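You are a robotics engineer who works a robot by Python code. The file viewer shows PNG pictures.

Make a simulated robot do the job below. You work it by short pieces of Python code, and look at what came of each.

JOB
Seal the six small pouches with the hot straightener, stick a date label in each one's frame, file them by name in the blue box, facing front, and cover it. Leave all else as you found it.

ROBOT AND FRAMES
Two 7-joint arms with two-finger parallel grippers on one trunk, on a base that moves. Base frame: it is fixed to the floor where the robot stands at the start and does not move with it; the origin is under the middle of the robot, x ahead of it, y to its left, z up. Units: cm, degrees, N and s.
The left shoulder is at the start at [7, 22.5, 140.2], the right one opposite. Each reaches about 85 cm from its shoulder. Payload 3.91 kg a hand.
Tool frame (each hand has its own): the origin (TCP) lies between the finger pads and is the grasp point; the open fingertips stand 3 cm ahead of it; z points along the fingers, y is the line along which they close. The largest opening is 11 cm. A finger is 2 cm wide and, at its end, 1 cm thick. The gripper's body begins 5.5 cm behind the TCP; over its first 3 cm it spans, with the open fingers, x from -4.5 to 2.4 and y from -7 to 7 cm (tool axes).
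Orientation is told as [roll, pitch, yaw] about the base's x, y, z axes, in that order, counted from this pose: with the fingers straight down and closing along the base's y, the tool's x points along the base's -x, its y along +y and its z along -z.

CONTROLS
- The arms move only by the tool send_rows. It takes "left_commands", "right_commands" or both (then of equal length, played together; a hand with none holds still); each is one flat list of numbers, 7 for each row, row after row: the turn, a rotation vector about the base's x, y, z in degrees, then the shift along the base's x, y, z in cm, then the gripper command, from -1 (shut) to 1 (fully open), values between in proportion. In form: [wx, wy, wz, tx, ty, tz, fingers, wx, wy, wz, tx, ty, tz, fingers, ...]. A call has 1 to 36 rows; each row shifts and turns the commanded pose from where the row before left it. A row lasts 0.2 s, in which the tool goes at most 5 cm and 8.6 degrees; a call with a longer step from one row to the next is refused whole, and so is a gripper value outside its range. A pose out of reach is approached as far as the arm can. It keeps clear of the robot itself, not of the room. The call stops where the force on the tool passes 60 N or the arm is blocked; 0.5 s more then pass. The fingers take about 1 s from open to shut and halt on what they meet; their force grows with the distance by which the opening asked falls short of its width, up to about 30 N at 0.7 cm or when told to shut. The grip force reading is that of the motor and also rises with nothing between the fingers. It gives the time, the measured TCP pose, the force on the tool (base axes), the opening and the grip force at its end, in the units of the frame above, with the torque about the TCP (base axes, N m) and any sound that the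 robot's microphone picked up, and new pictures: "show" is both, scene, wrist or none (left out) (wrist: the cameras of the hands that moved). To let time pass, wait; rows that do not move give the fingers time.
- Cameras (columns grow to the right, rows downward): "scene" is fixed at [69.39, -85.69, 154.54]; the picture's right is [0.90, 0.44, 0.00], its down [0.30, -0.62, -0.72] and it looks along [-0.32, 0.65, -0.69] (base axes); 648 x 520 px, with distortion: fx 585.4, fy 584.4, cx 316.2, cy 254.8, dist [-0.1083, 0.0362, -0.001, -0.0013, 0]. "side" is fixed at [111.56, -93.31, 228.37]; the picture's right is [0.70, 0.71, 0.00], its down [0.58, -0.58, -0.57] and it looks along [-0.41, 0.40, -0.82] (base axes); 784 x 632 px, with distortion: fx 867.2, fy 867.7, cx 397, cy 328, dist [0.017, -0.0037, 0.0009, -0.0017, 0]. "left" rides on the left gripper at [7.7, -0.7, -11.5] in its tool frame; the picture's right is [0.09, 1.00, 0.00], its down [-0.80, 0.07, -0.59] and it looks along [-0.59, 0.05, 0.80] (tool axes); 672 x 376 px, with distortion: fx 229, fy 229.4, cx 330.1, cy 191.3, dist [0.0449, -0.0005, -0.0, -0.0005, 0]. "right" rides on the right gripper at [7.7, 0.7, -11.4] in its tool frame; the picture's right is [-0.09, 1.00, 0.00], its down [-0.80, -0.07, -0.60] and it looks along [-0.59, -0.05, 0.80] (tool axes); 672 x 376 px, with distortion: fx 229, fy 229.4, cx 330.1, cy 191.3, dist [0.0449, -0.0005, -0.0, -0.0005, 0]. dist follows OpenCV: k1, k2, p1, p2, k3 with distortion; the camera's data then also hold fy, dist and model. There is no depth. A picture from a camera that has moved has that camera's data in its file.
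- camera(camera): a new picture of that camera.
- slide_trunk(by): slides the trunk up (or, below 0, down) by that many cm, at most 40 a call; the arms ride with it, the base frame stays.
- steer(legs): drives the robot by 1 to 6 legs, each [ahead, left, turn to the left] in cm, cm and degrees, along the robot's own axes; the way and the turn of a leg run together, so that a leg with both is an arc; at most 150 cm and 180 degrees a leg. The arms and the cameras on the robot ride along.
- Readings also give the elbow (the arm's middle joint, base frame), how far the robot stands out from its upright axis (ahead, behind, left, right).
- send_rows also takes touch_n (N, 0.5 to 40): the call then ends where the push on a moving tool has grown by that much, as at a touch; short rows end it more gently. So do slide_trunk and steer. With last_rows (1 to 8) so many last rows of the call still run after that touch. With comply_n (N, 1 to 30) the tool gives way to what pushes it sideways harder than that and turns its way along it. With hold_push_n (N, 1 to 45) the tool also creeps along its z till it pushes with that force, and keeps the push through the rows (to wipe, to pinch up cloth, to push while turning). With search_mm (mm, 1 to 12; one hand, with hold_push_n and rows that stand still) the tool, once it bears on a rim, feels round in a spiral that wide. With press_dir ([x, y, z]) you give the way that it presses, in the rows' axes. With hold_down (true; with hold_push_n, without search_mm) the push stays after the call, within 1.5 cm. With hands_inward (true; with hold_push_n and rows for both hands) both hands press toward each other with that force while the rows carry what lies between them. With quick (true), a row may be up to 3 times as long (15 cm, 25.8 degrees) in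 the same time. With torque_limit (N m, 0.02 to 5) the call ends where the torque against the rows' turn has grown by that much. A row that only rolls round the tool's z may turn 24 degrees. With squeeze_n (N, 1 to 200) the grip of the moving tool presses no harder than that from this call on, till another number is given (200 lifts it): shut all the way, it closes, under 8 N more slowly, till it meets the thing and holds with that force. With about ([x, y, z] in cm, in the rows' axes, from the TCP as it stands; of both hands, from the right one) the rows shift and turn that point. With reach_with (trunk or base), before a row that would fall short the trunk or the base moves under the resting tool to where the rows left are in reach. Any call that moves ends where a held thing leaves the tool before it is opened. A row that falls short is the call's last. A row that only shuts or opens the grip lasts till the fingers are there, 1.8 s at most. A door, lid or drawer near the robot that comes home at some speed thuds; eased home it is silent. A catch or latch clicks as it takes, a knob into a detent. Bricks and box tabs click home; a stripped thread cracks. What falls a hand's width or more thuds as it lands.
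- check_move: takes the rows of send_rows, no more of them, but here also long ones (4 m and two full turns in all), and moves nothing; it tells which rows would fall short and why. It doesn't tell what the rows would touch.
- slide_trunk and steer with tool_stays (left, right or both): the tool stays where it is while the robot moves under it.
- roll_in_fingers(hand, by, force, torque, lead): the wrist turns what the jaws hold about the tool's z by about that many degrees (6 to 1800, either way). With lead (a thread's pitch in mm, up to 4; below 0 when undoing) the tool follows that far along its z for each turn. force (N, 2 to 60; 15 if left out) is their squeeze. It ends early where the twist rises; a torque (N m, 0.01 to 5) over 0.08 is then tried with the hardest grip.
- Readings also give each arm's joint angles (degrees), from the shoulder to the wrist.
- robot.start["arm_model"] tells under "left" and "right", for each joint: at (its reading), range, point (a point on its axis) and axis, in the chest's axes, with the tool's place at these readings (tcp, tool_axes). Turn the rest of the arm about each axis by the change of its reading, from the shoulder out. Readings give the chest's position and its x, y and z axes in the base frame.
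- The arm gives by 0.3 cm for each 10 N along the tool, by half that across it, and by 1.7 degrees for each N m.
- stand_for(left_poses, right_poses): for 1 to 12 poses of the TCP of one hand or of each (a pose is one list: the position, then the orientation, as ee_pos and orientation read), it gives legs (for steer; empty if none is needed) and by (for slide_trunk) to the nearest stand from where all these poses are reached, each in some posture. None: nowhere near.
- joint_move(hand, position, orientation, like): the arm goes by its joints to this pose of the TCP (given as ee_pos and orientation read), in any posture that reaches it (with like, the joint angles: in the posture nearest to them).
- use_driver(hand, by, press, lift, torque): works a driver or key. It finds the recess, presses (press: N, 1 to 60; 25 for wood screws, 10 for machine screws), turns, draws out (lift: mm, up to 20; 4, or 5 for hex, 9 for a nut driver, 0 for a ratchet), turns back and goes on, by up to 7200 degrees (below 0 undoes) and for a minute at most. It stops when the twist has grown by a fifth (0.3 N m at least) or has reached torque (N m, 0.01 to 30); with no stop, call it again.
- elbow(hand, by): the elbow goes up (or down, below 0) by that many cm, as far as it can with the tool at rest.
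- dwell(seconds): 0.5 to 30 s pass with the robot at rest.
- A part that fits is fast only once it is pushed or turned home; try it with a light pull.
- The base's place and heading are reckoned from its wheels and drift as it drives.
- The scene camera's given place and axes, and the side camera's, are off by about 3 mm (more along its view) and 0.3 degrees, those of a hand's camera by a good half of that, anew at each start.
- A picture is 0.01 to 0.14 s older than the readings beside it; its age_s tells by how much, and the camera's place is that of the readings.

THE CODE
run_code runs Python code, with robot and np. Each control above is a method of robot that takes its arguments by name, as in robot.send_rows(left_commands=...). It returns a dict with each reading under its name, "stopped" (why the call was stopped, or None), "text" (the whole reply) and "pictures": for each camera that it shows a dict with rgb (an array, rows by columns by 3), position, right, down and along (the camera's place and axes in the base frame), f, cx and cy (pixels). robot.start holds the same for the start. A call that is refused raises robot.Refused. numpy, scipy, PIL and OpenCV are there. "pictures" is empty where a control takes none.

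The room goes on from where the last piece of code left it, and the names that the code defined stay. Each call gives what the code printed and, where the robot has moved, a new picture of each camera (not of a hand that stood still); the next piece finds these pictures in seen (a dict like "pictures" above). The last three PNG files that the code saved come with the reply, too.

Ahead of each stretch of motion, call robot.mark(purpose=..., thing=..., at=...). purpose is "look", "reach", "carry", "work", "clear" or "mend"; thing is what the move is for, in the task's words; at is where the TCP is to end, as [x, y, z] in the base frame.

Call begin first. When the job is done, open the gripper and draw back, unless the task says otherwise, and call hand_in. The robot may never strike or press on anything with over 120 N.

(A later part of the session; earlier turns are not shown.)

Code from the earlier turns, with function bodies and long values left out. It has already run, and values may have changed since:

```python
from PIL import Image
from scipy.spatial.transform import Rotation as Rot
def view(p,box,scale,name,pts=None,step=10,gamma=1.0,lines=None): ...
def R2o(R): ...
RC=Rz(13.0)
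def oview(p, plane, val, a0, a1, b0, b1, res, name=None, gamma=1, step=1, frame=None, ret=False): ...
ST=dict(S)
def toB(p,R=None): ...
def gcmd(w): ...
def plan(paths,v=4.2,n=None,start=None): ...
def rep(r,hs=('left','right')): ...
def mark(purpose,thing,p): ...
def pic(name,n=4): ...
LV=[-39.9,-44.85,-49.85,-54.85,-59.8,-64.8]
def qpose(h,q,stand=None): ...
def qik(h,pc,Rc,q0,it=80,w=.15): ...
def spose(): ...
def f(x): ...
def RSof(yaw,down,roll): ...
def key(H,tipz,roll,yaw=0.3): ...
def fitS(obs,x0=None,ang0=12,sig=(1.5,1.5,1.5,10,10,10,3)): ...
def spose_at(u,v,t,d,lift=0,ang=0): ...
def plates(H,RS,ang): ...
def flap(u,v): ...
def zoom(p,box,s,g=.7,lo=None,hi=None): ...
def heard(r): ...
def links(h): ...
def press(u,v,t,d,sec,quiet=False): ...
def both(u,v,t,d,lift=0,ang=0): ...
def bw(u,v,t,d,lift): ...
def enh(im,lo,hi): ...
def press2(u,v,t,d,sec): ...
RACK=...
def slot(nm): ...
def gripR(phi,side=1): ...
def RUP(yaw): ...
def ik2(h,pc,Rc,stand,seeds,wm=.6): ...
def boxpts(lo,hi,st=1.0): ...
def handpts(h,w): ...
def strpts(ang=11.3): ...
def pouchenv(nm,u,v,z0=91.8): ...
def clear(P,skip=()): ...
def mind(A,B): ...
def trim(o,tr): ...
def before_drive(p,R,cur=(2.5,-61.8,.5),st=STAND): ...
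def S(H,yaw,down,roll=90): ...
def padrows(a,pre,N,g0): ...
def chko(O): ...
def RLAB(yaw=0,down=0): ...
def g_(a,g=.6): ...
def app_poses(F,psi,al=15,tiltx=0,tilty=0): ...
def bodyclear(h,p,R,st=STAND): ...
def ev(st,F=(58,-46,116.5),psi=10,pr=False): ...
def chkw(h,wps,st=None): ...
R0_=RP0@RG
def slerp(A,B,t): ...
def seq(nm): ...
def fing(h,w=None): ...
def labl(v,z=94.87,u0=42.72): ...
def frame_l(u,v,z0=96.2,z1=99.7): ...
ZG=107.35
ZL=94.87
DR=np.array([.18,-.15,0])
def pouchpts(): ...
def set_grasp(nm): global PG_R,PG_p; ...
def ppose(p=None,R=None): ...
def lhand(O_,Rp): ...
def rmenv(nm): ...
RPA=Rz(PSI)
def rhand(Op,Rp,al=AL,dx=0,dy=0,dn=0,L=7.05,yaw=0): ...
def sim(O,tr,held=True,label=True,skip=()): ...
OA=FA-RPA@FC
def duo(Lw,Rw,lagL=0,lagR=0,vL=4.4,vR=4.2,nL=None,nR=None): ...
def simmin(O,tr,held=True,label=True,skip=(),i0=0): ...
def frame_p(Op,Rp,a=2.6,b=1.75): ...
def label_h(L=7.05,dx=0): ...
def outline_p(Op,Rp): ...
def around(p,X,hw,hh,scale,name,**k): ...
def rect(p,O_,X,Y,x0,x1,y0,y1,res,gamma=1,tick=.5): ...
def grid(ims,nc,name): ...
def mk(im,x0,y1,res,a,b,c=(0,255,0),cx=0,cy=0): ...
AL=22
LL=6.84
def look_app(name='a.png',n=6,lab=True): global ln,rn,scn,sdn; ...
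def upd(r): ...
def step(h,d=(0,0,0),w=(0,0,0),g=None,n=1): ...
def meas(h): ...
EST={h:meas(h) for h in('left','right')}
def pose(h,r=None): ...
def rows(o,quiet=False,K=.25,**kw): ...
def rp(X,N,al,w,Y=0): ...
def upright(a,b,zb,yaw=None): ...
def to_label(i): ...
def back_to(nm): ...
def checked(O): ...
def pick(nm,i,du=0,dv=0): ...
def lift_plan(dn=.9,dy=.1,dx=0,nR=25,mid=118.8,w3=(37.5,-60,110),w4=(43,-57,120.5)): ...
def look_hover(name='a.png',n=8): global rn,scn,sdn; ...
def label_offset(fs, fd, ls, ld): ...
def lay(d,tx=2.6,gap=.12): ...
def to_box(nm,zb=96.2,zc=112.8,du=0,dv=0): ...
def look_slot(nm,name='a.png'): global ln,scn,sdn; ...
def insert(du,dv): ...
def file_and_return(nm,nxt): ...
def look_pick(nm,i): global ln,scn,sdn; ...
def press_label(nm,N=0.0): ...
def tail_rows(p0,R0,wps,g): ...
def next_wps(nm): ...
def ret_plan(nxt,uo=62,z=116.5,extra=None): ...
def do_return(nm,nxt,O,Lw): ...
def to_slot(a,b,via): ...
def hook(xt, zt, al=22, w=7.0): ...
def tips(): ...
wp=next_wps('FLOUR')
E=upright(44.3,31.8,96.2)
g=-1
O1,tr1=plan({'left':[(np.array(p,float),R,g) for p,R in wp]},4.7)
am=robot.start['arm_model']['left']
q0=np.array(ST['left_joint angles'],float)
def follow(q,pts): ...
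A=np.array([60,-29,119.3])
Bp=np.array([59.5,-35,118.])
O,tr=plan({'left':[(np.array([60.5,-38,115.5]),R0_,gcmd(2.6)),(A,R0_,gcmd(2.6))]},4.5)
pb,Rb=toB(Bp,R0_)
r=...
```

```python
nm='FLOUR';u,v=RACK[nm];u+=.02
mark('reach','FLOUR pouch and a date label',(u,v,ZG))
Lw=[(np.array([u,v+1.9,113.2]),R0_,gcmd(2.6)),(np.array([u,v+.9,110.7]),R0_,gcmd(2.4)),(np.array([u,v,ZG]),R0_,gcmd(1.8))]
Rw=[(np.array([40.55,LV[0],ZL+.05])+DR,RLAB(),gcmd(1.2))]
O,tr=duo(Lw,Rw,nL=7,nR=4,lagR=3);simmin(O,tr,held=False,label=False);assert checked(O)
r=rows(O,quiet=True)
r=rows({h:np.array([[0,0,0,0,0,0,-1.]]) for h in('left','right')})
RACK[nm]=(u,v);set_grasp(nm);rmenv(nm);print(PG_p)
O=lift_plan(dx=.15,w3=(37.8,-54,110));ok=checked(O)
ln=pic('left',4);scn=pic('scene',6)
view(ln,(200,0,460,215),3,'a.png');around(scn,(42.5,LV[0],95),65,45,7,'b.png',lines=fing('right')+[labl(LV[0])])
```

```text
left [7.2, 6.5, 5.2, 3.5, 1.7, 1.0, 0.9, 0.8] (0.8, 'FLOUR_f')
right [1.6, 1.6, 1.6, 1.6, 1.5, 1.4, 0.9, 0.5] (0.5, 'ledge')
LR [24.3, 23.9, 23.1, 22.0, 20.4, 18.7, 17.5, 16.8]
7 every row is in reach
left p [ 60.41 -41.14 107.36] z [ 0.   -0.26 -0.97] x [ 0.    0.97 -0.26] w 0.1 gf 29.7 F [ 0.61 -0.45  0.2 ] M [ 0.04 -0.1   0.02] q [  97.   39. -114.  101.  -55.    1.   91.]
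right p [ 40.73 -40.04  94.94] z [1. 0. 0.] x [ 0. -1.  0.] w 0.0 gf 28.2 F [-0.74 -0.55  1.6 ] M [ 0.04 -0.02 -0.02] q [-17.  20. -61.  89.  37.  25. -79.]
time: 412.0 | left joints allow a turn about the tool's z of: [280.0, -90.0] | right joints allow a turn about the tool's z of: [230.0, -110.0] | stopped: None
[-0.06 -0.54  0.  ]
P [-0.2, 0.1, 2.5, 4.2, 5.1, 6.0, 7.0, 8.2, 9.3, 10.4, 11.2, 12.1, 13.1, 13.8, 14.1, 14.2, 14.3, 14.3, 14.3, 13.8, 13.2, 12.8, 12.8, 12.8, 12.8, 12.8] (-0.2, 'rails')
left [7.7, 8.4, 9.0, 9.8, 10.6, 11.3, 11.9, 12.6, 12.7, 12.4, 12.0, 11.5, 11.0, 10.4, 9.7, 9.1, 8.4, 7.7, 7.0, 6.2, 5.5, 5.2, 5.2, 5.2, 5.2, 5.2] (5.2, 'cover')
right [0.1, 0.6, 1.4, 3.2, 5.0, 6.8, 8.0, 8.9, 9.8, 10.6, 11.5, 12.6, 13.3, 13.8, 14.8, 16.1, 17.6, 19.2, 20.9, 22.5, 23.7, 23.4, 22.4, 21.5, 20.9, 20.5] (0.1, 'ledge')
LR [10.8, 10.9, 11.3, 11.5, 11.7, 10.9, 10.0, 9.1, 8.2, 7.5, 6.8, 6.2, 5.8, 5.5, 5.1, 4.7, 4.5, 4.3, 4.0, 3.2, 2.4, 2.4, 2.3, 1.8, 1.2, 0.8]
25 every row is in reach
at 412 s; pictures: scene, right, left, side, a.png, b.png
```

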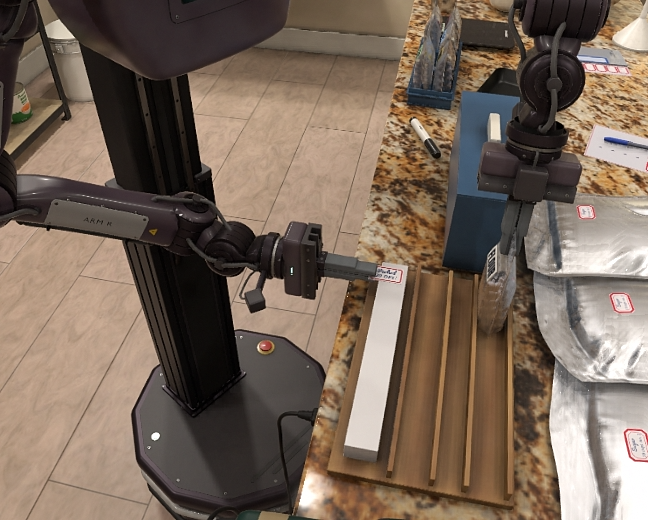

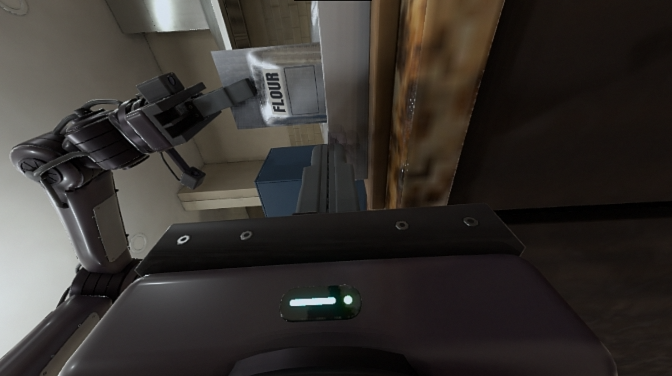

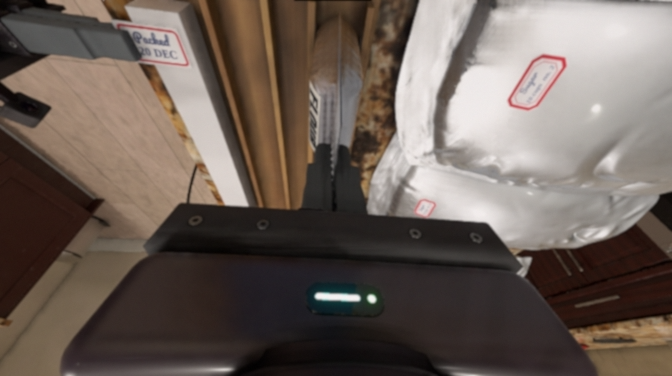

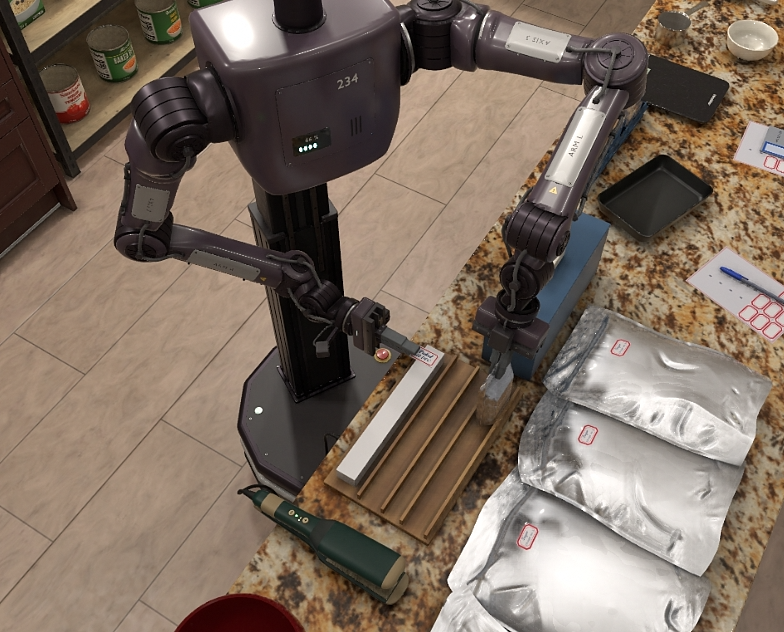

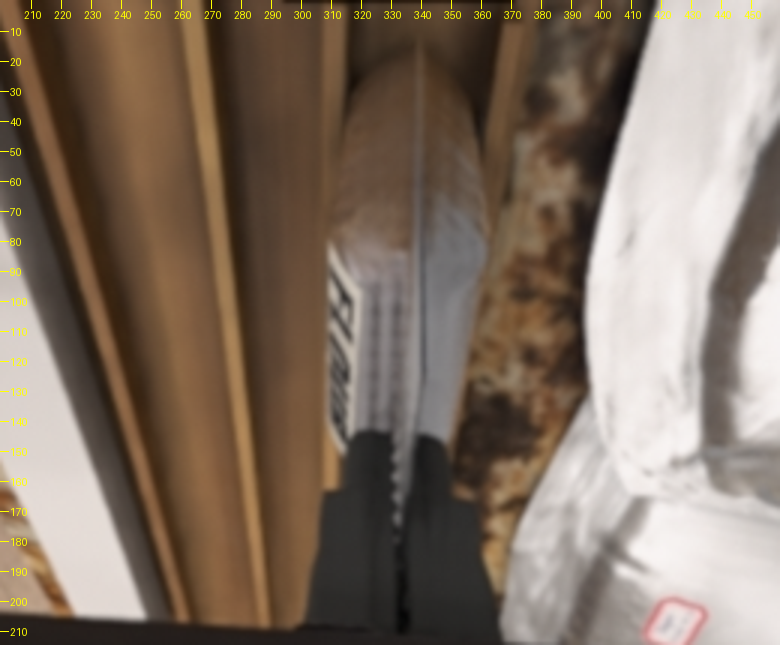

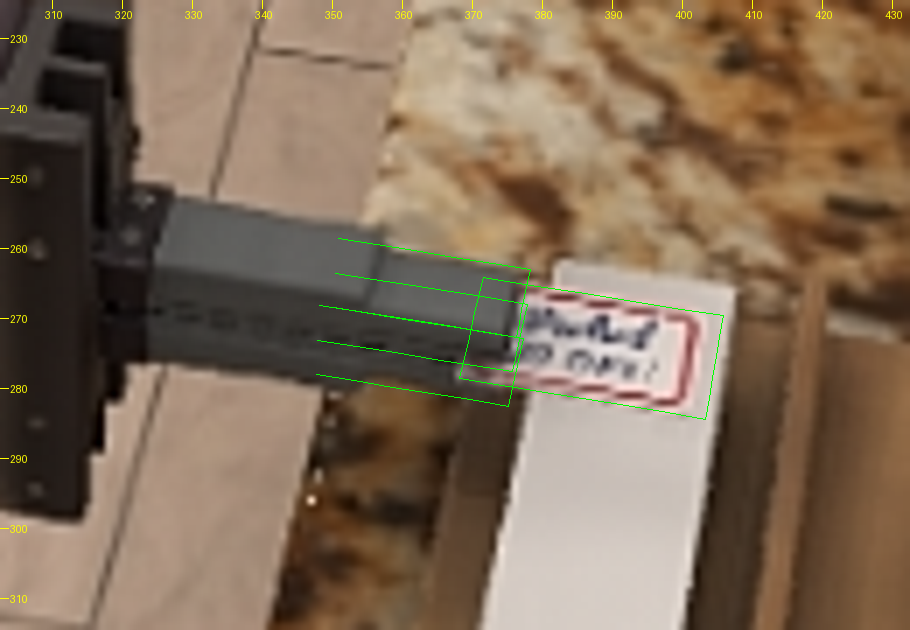

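```python
mark('carry','date label to the FLOUR pouch',rhand(OA,RPA,AL,dx=.15,dy=.1,dn=.9,L=LL)[0])
r=rows(O);look_hover()
```

```text
left p [ 54.45 -40.84 115.82] z [ 0.45 -0.89 -0.  ] x [-0.89 -0.45  0.  ] w 0.09 gf 29.9 F [-0.29  0.07 -1.3 ] M [ 0.14  0.03 -0.01] q [  52.   64. -111.  127.   52.  -10.  135.]
right p [ 52.88 -50.67 121.15] z [ 0.91  0.19 -0.37] x [ 0.21 -0.98  0.  ] w 0.0 gf 28.4 F [-0.49  0.11  0.2 ] M [-0.02 -0.01  0.03] q [ 25.  42. -43. 130. -25. -40. -29.]
time: 417.4 | left joints allow a turn about the tool's z of: [310.0, -40.0] | right joints allow a turn about the tool's z of: [200.0, -160.0] | stopped: None
label far edge in frame coords [2.71 0.12 0.93] F [ 56.45 -50.04 117.66]
at 417 s; pictures: scene, right, left, side, a.png
```

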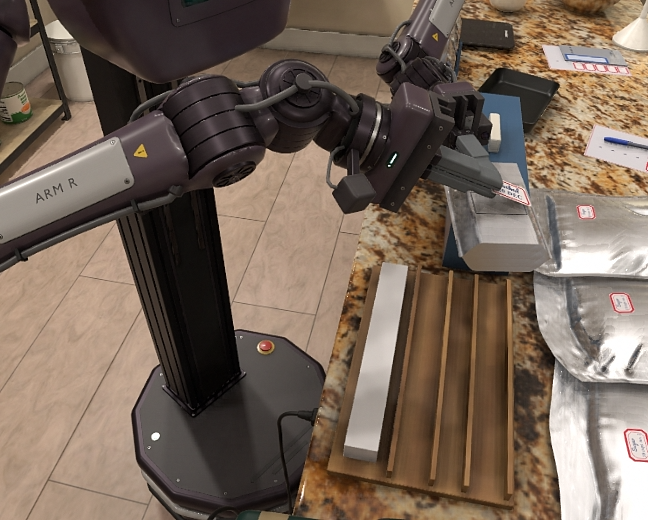

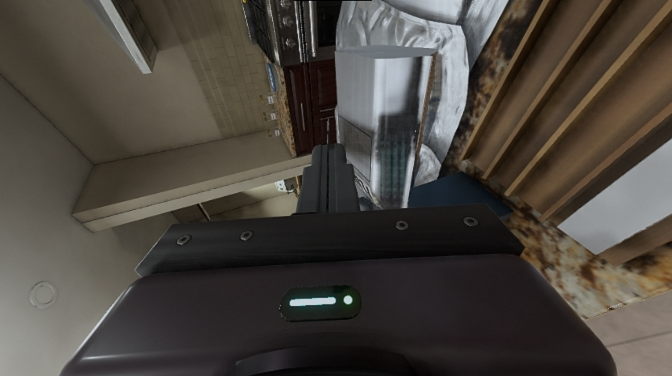

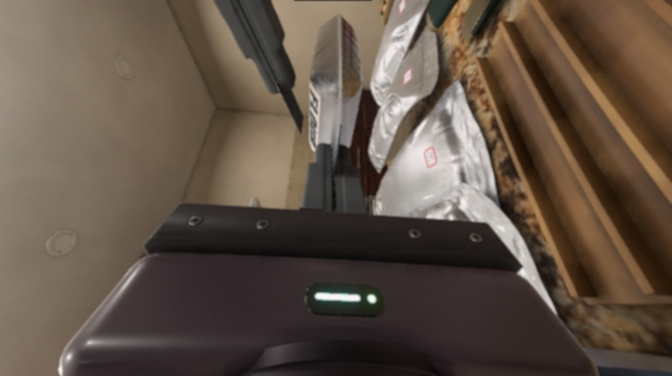

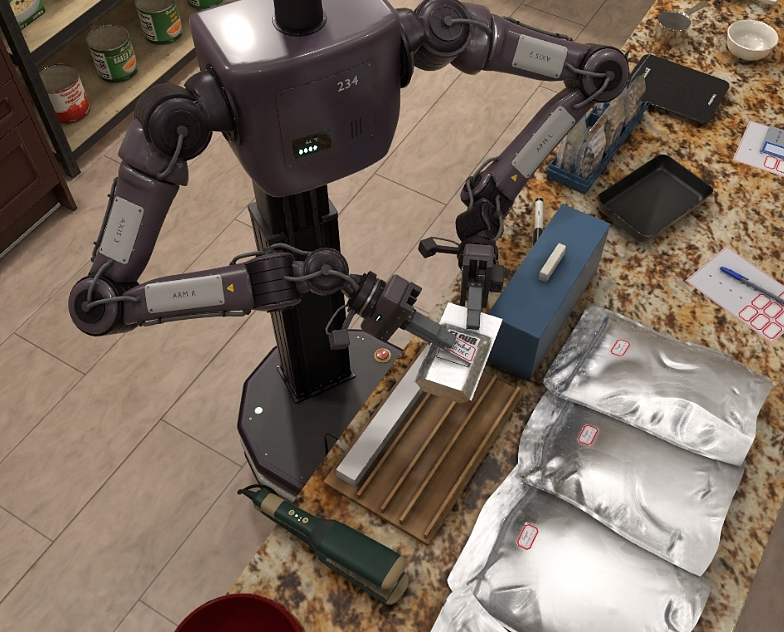

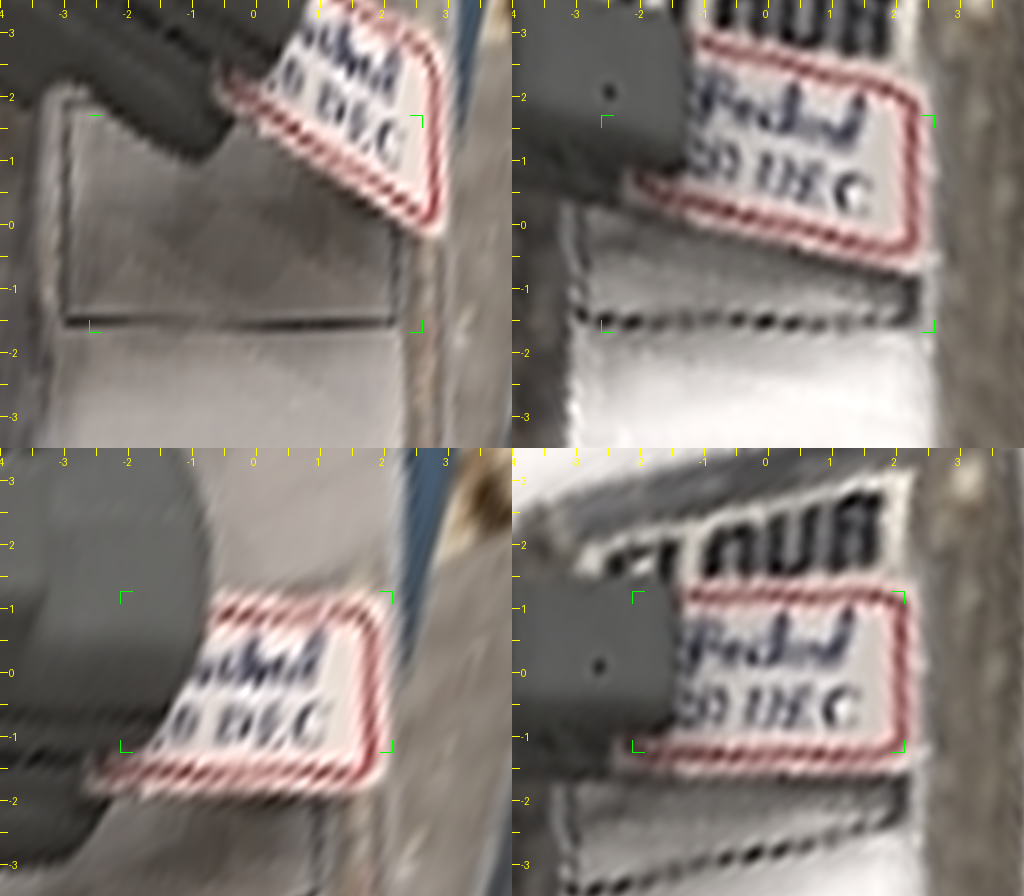

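```python
d=label_offset((-.385,.15),(-.345,.18),(-.33,-.30),(-.05,-.04))
assert np.linalg.norm(d-[2.85,0,.9])<.6
mark('work','lay the date label in the frame of the FLOUR pouch',pose('right')[0]+ppose()[1]@(np.array([2.62,0,.12])-d))
lay(d,tx=2.62)
```

```text
frame [-0.36  0.22 -0.06] label far edge rel. frame centre [2.98 0.04 0.75] [0.04, 0.01] [0.19, 0.12]
move [-0.36 -0.04 -0.63]
[0.34 0.13 0.6 ]
label far edge in frame coords [0.34 0.08 0.19] F [ 56.36 -50.1  117.59]
at 420 s; pictures: scene, right, side, a.png
```

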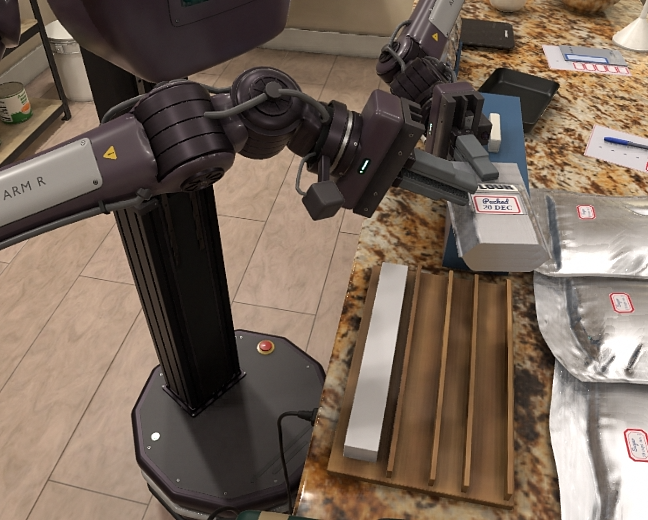

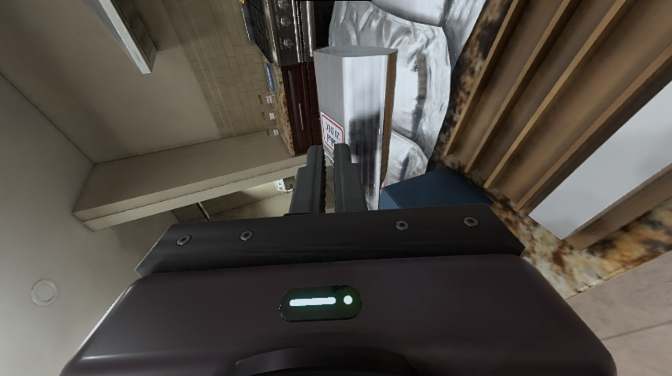

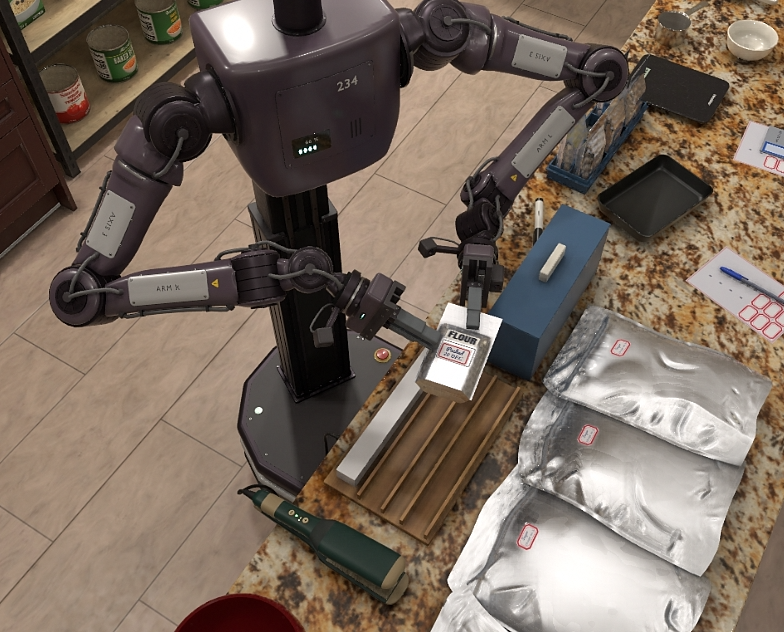

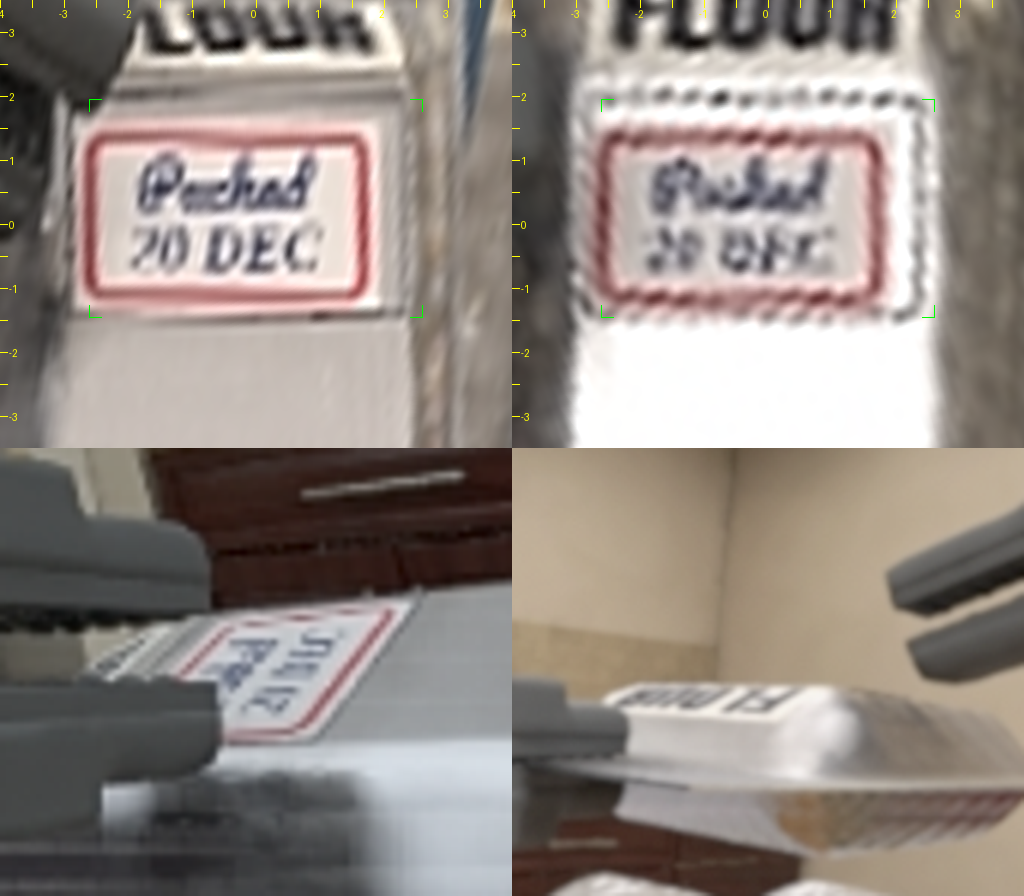

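```python
press_label('FLOUR',.03)
a,b=44.3,31.78
Lw=to_slot(a,b,[(55,16,126),(45.5,27.5,125.8),(43.2,31.7,123),(42.6,31.78,117.5)])
p,R=pose('right')
print(p)
O,tr=plan({'left':Lw},4.7);simmin(O,tr,label=False);ok=checked(O)
```

```text
squeeze 3.8 8.7 [ 0.3  -1.81 -0.8 ] [ 0.11 -0.01 -0.03] []
label far edge in frame coords [-2.7   0.12 -1.78] F [ 56.36 -50.13 117.64]
[ 46.99 -51.95 115.9 ]
P [12.8, 12.7, 12.9, 12.8, 11.8, 10.9, 9.5, 8.2, 7.7, 5.1, 3.6, 2.8, 3.9, 4.0, 4.0, 5.0, 6.9, 6.3, 4.5, 2.9, 2.9, 2.7, 1.1, 1.3, 0.7, 0.7, 0.7] (0.7, 'OATS')
left [5.1, 5.6, 6.4, 6.3, 7.1, 8.2, 9.9, 11.9, 14.0, 14.4, 14.6, 15.1, 16.1, 16.1, 16.4, 17.7, 19.2, 17.1, 15.9, 15.4, 15.3, 15.2, 14.0, 10.1, 6.7, 4.9, 3.9] (3.9, 'SALT_f')
right [15.5, 15.5, 15.5, 15.5, 15.5, 15.5, 15.5, 15.5, 15.5, 15.5, 15.5, 15.5, 15.5, 15.5, 15.5, 15.5, 15.5, 15.5, 15.5, 15.5, 15.5, 15.5, 15.5, 15.5, 15.5, 15.5, 15.5] (15.5, 'ledge')
LR [2.8, 3.2, 4.1, 5.4, 7.9, 11.6, 15.1, 18.8, 22.4, 25.5, 29.0, 32.5, 36.1, 40.0, 44.2, 48.9, 53.7, 58.2, 62.2, 65.2, 68.2, 71.7, 75.3, 75.8, 75.8, 75.9, 75.9]
26 every row is in reach
at 431 s; pictures: scene, right, side, d.png
```

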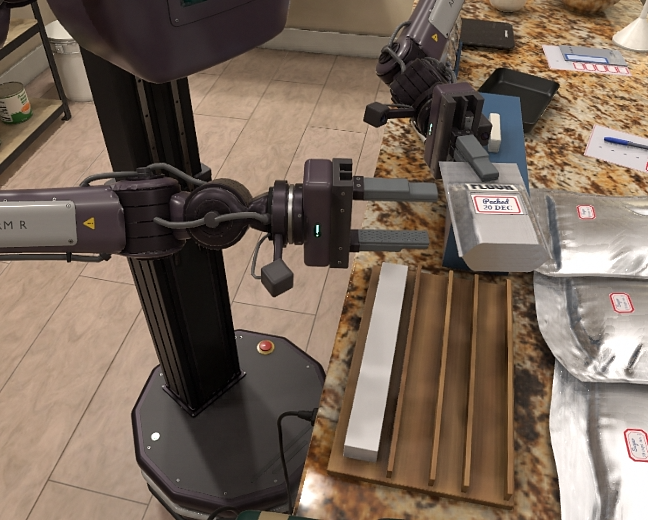

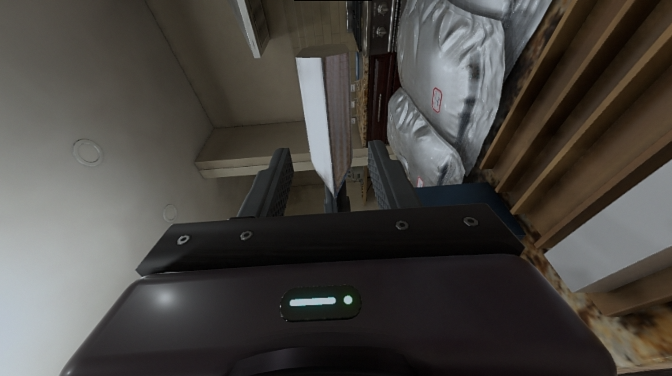

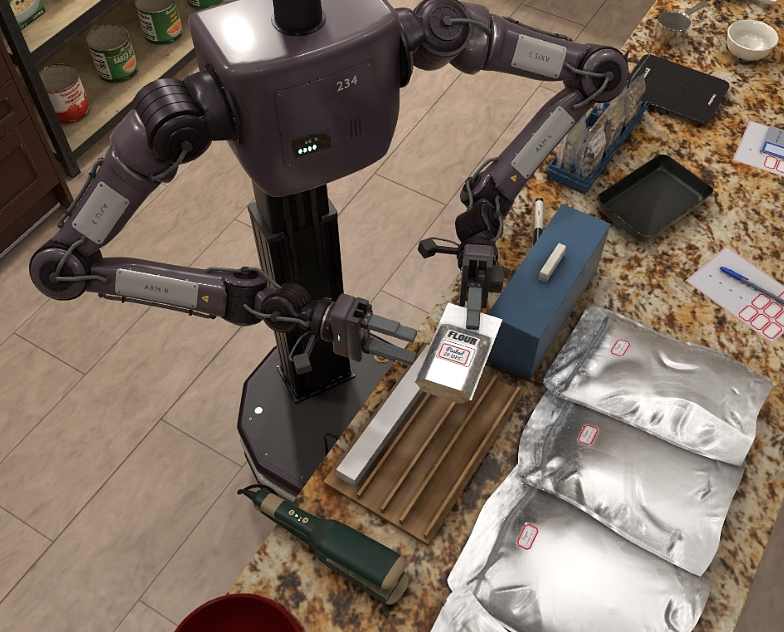

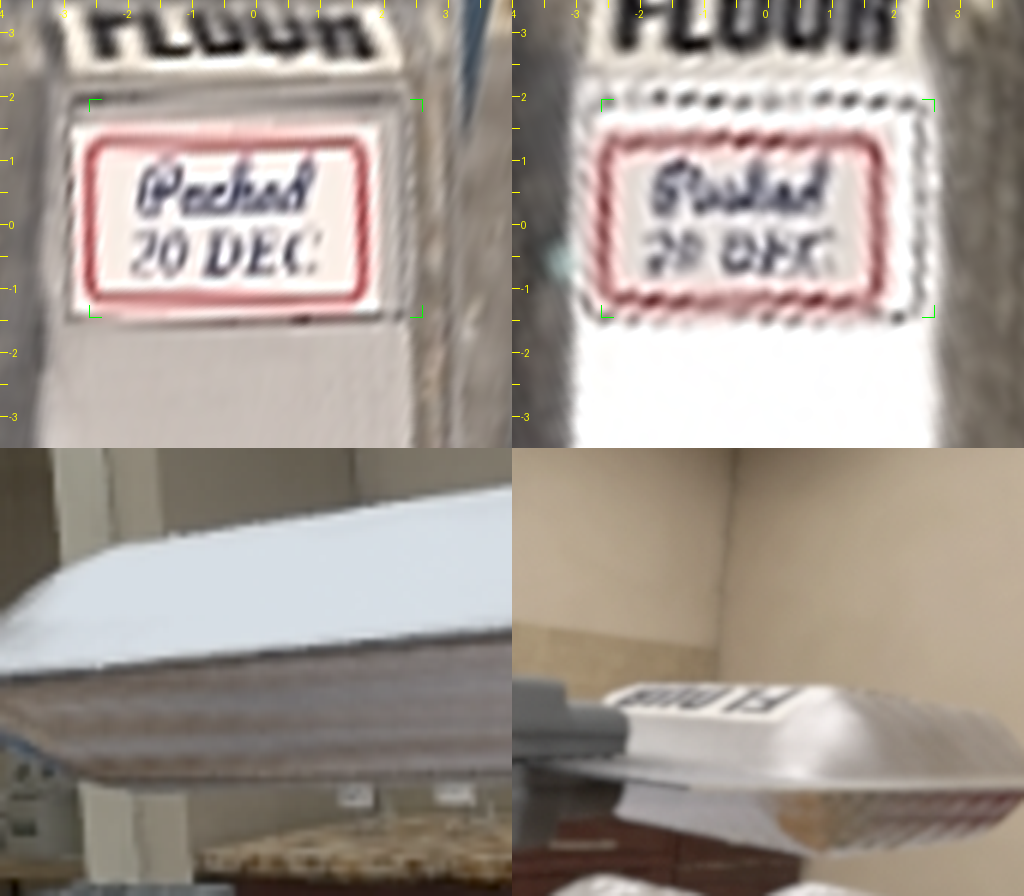

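```python
a,b=44.1,31.55
Lw=to_slot(a,b,[(55,16,126),(45.3,27.5,125.9),(42.9,31.5,123.5),(42.3,31.55,117.5)])
p,R=pose('right')
Rw=[(np.array([35,-52,113.]),R,1)]
O,tr=duo(Lw,Rw,vL=4.5,nR=8);simmin(O,tr,label=False);ok=checked(O)
if ok:
    mark('carry','FLOUR pouch to its slot in the blue box',Lw[-1][0])
    r=rows(O);look_slot('FLOUR')
```

```text
P [12.8, 12.7, 12.9, 12.8, 11.9, 11.1, 9.8, 8.3, 7.8, 6.1, 3.9, 3.1, 3.2, 4.2, 3.8, 4.5, 5.6, 8.3, 5.5, 3.8, 2.9, 2.9, 2.7, 1.4, 1.2, 0.8, 0.8, 0.8] (0.8, 'BEANS')
left [5.1, 5.6, 6.4, 6.2, 7.1, 8.0, 9.6, 11.4, 13.7, 14.4, 14.5, 14.9, 15.8, 16.1, 16.2, 16.9, 18.7, 18.2, 16.6, 15.7, 15.3, 15.3, 15.3, 13.9, 9.8, 6.4, 4.7, 4.1] (4.1, 'BEANS_f')
right [15.5, 15.5, 15.5, 15.1, 14.4, 13.7, 13.2, 13.1, 13.2, 13.2, 13.2, 13.2, 13.2, 13.2, 13.2, 13.2, 13.2, 13.2, 13.2, 13.2, 13.2, 13.2, 13.2, 13.2, 13.2, 13.2, 13.2, 13.2] (13.1, 'ledge')
LR [2.9, 3.7, 5.7, 8.8, 12.7, 17.1, 21.1, 24.9, 28.2, 31.4, 34.5, 37.3, 40.3, 43.7, 47.0, 50.7, 54.8, 58.5, 62.3, 65.5, 68.2, 71.0, 74.0, 76.8, 76.7, 76.8, 77.0, 77.1]
27 every row is in reach
left p [ 44.1   31.64 111.76] z [-0.   -0.26 -0.97] x [ 0.02  0.97 -0.26] w 0.09 gf 29.6 F [-0.83  0.4  -1.  ] M [-0.03  0.02  0.  ] q [  47.  131. -103.   81.  -50.   48.  -15.]
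right p [ 35.02 -51.99 113.01] z [ 0.98  0.2  -0.  ] x [ 0.2  -0.98 -0.  ] w 10.98 gf 0.1 F [ 0.75  0.13 -0.1 ] M [0.01 0.01 0.02] q [-22.  69. -51. 134.  35.  12. -63.]
time: 437.3 | left joints allow a turn about the tool's z of: [230.0, -200.0] | right joints allow a turn about the tool's z of: [240.0, -110.0] | stopped: None
slot 44.78030240201544 31.456475710012935 bottom [44.1  31.55 96.2 ]
at 437 s; pictures: scene, right, left, side, a.png, b.png
```

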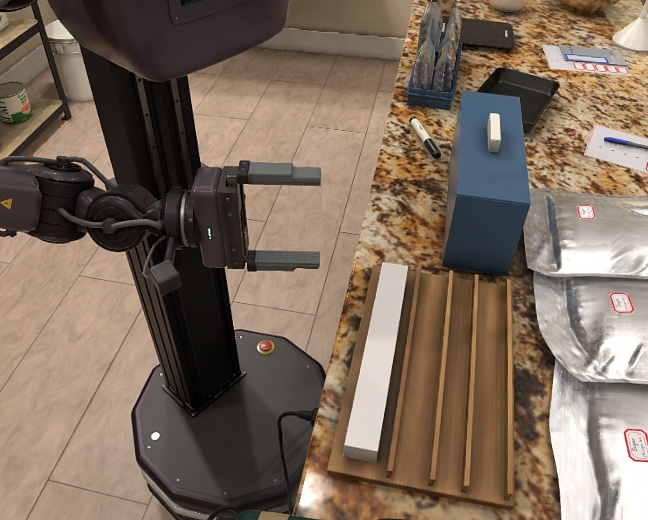

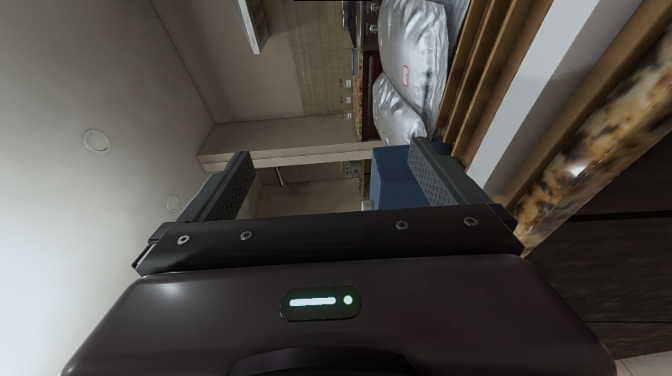

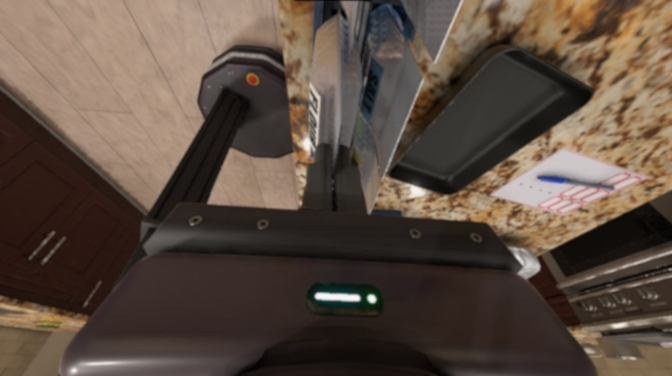

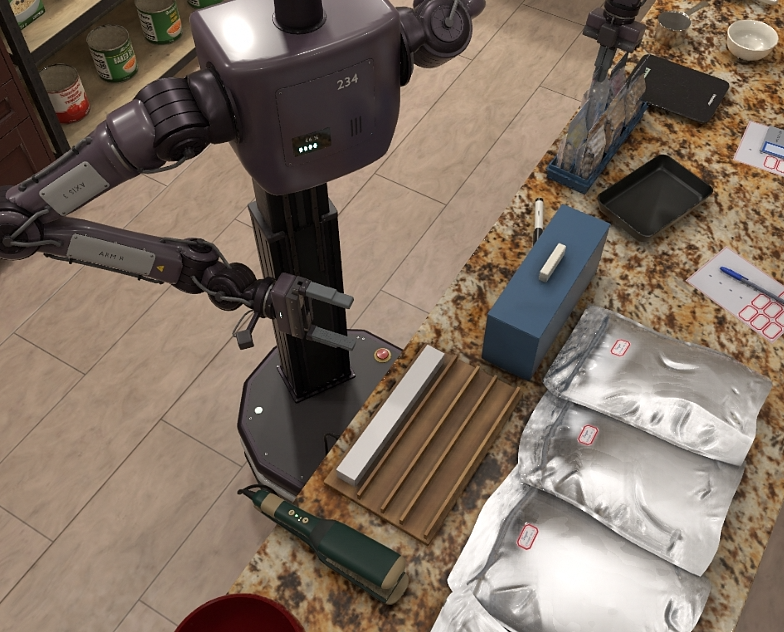

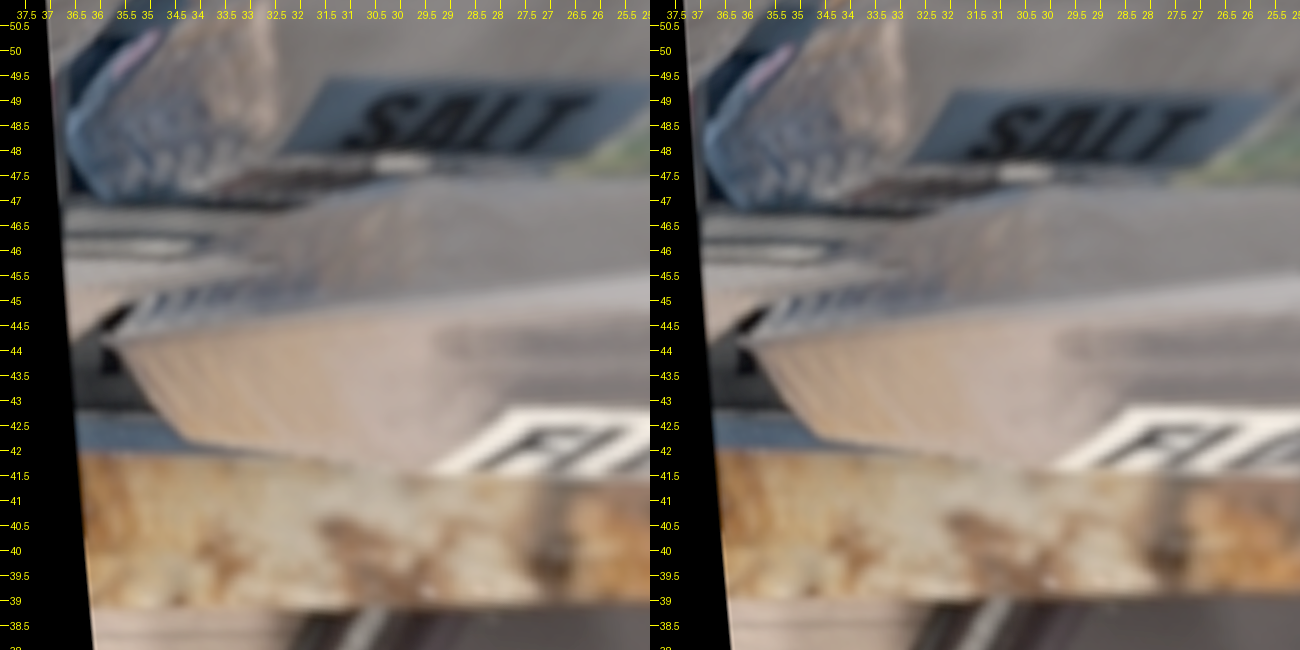

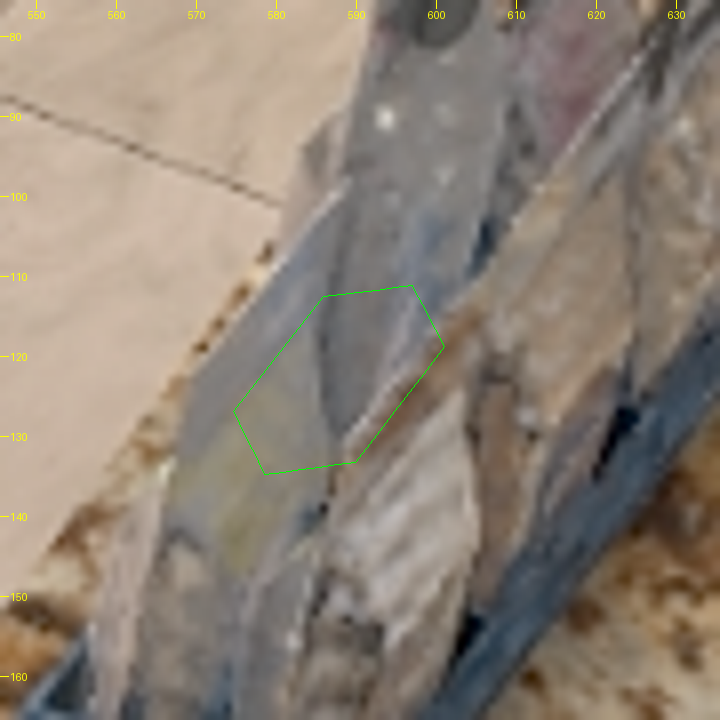

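```python
mark('carry','FLOUR pouch into its slot in the blue box',pose('left')[0]+[.62,-.08,-5])
b=insert(.62,-.08)
ln=pic('left',6);scn=pic('scene',8);sdn=pic('side',8)
around(sdn,(47,31.5,99),90,90,5,'a.png',gamma=.7)
view(ln,(200,0,460,260),3,'b.png')
```

```text
left p [ 44.73  31.75 110.05] z [-0.   -0.27 -0.96] x [ 0.02  0.96 -0.27] w 0.09 gf 29.8 F [-0.47  0.62 -0.4 ] M [0.   0.01 0.01] q [  49.  129. -105.   80.  -49.   47.  -14.]
time: 439.3 | left joints allow a turn about the tool's z of: [230.0, -200.0] | stopped in row 7 (left hand): the force on the tool changed by as much as was asked; the commanded pose now lies on the row's line, as far along as the tool got | stopped: stopped in row 7 (left hand): the force on the tool changed by as much as was asked; the commanded pose now lies on the row's line, as far along as the tool got
bottom [44.73 31.58 94.48]
at 439 s; pictures: scene, left, side, a.png, b.png
```

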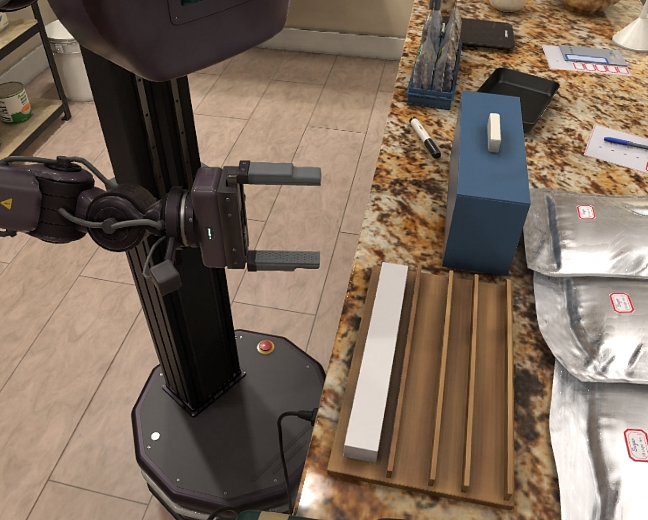

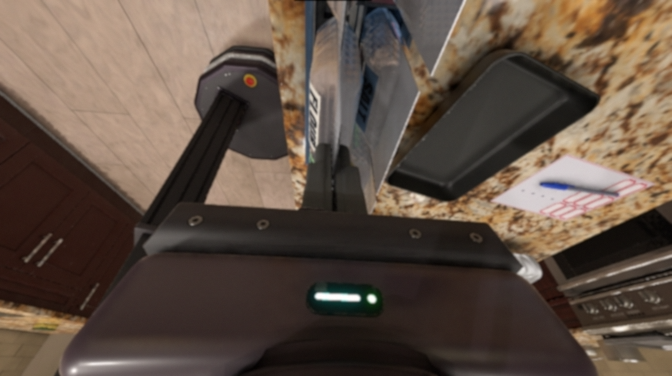

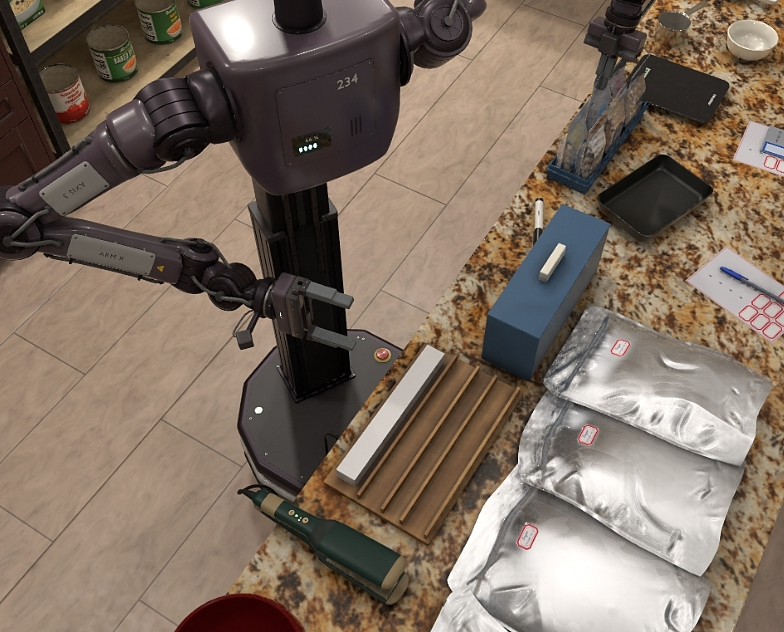

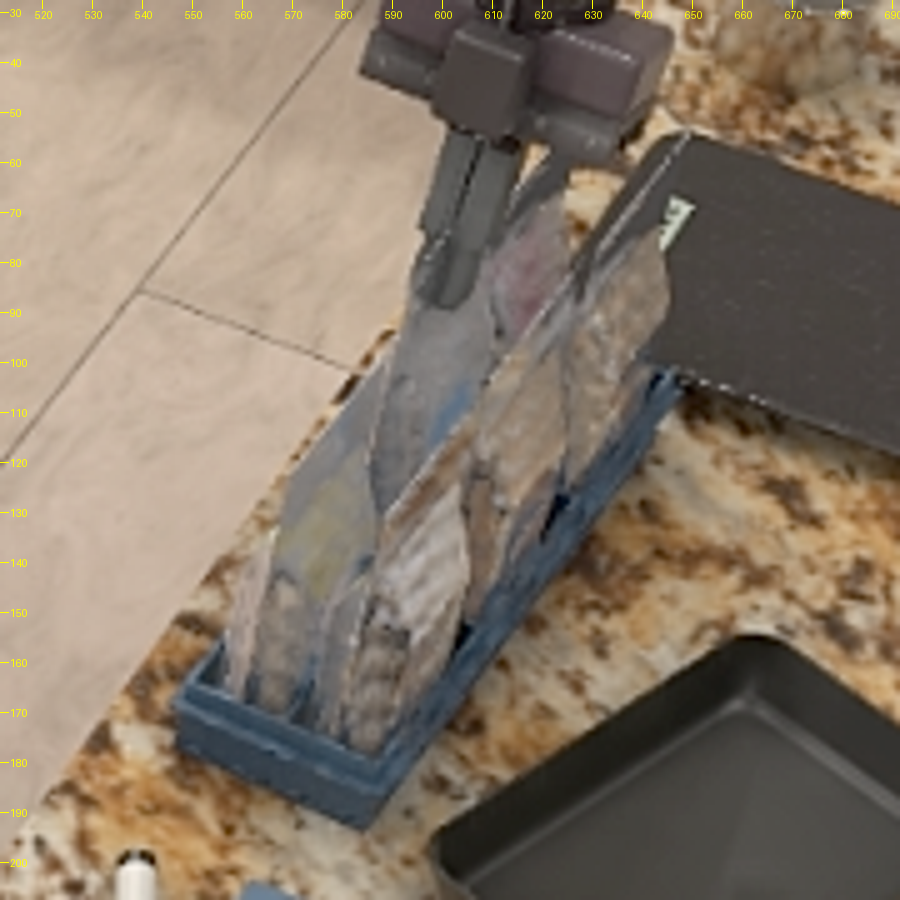

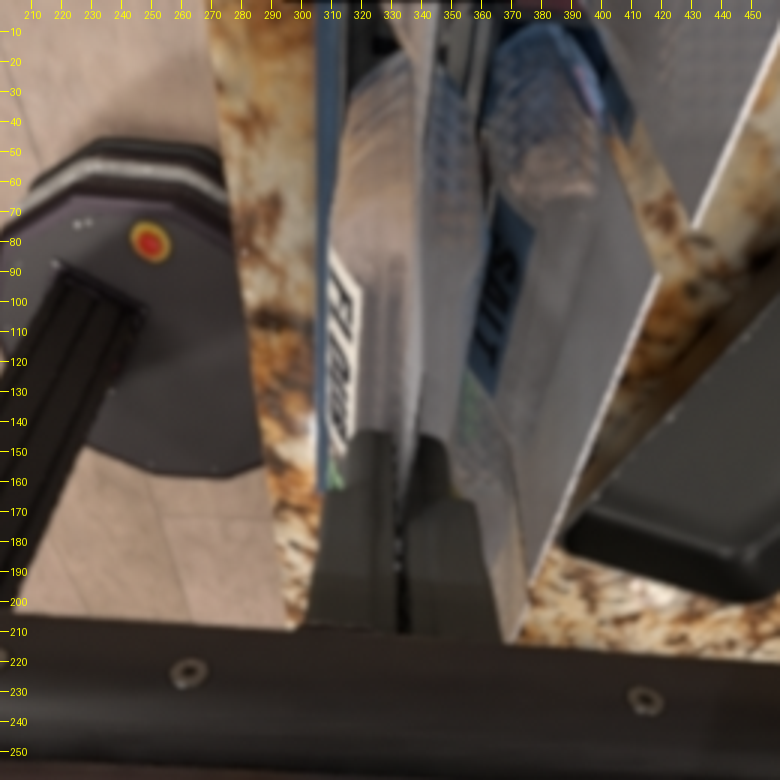

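```python
r=upd(robot.dwell(seconds=1.0));print(RC.T@ST['left_ft_force'],RC.T@ST['left_moment'],r['text'][:600])
ln=pic('left',10);a_,b_=slot('FLOUR');Op,Rp=ppose();bt=Op-16.1*Rp[:,1];print(bt,Rp,meas('left')[0])
A=oview(ln,'z',95.1,38,25,51,38,50,gamma=.7,step=.5)
Bm=Image.fromarray(g_(ln['rgb'][0:110,285:395],.7)).resize((650,650),Image.BICUBIC)
grid([A,Bm],2,'a.png')
```

```text
[ 0.06 -0.63 -1.6 ] [-0.01 -0.02  0.05] time: 440.3
left_ee_pos: [36.95, 41.0, 110.07]
left_orientation: [-0.3, -15.0, -78.3]
left_ft_force: [0.2, -0.6, -1.6]
left_mean force: [0.19, -0.08, -0.52]
left_moment: [-0.01, -0.02, 0.05]
left_grip_width: 0.09
left_gripper_force: 30.2
left_joint angles: [48.9, 128.9, -104.6, 80.0, -49.0, 46.2, -13.3]
left_elbow: [24.21, 23.04, 151.14]
right_ee_pos: [46.17, -42.78, 113.1]
right_orientation: [-89.7, -0.2, 114.5]
right_ft_force: [-0.7, -1.2, 0.0]
right_mean force: [0.16, 0.05, 0.12]
right_moment: [0.0, 0.03, 0.0]
right_grip_width: 10.98
right_gripper_force: 0.1
right_joint angles: [-21.8, 69.0
[44.73 31.58 94.48] [[-0.02  0.   -1.  ]
 [-1.    0.01  0.02]
 [ 0.01  1.   -0.  ]] [ 36.95  41.   110.07]
at 440 s; pictures: scene, side, a.png
```

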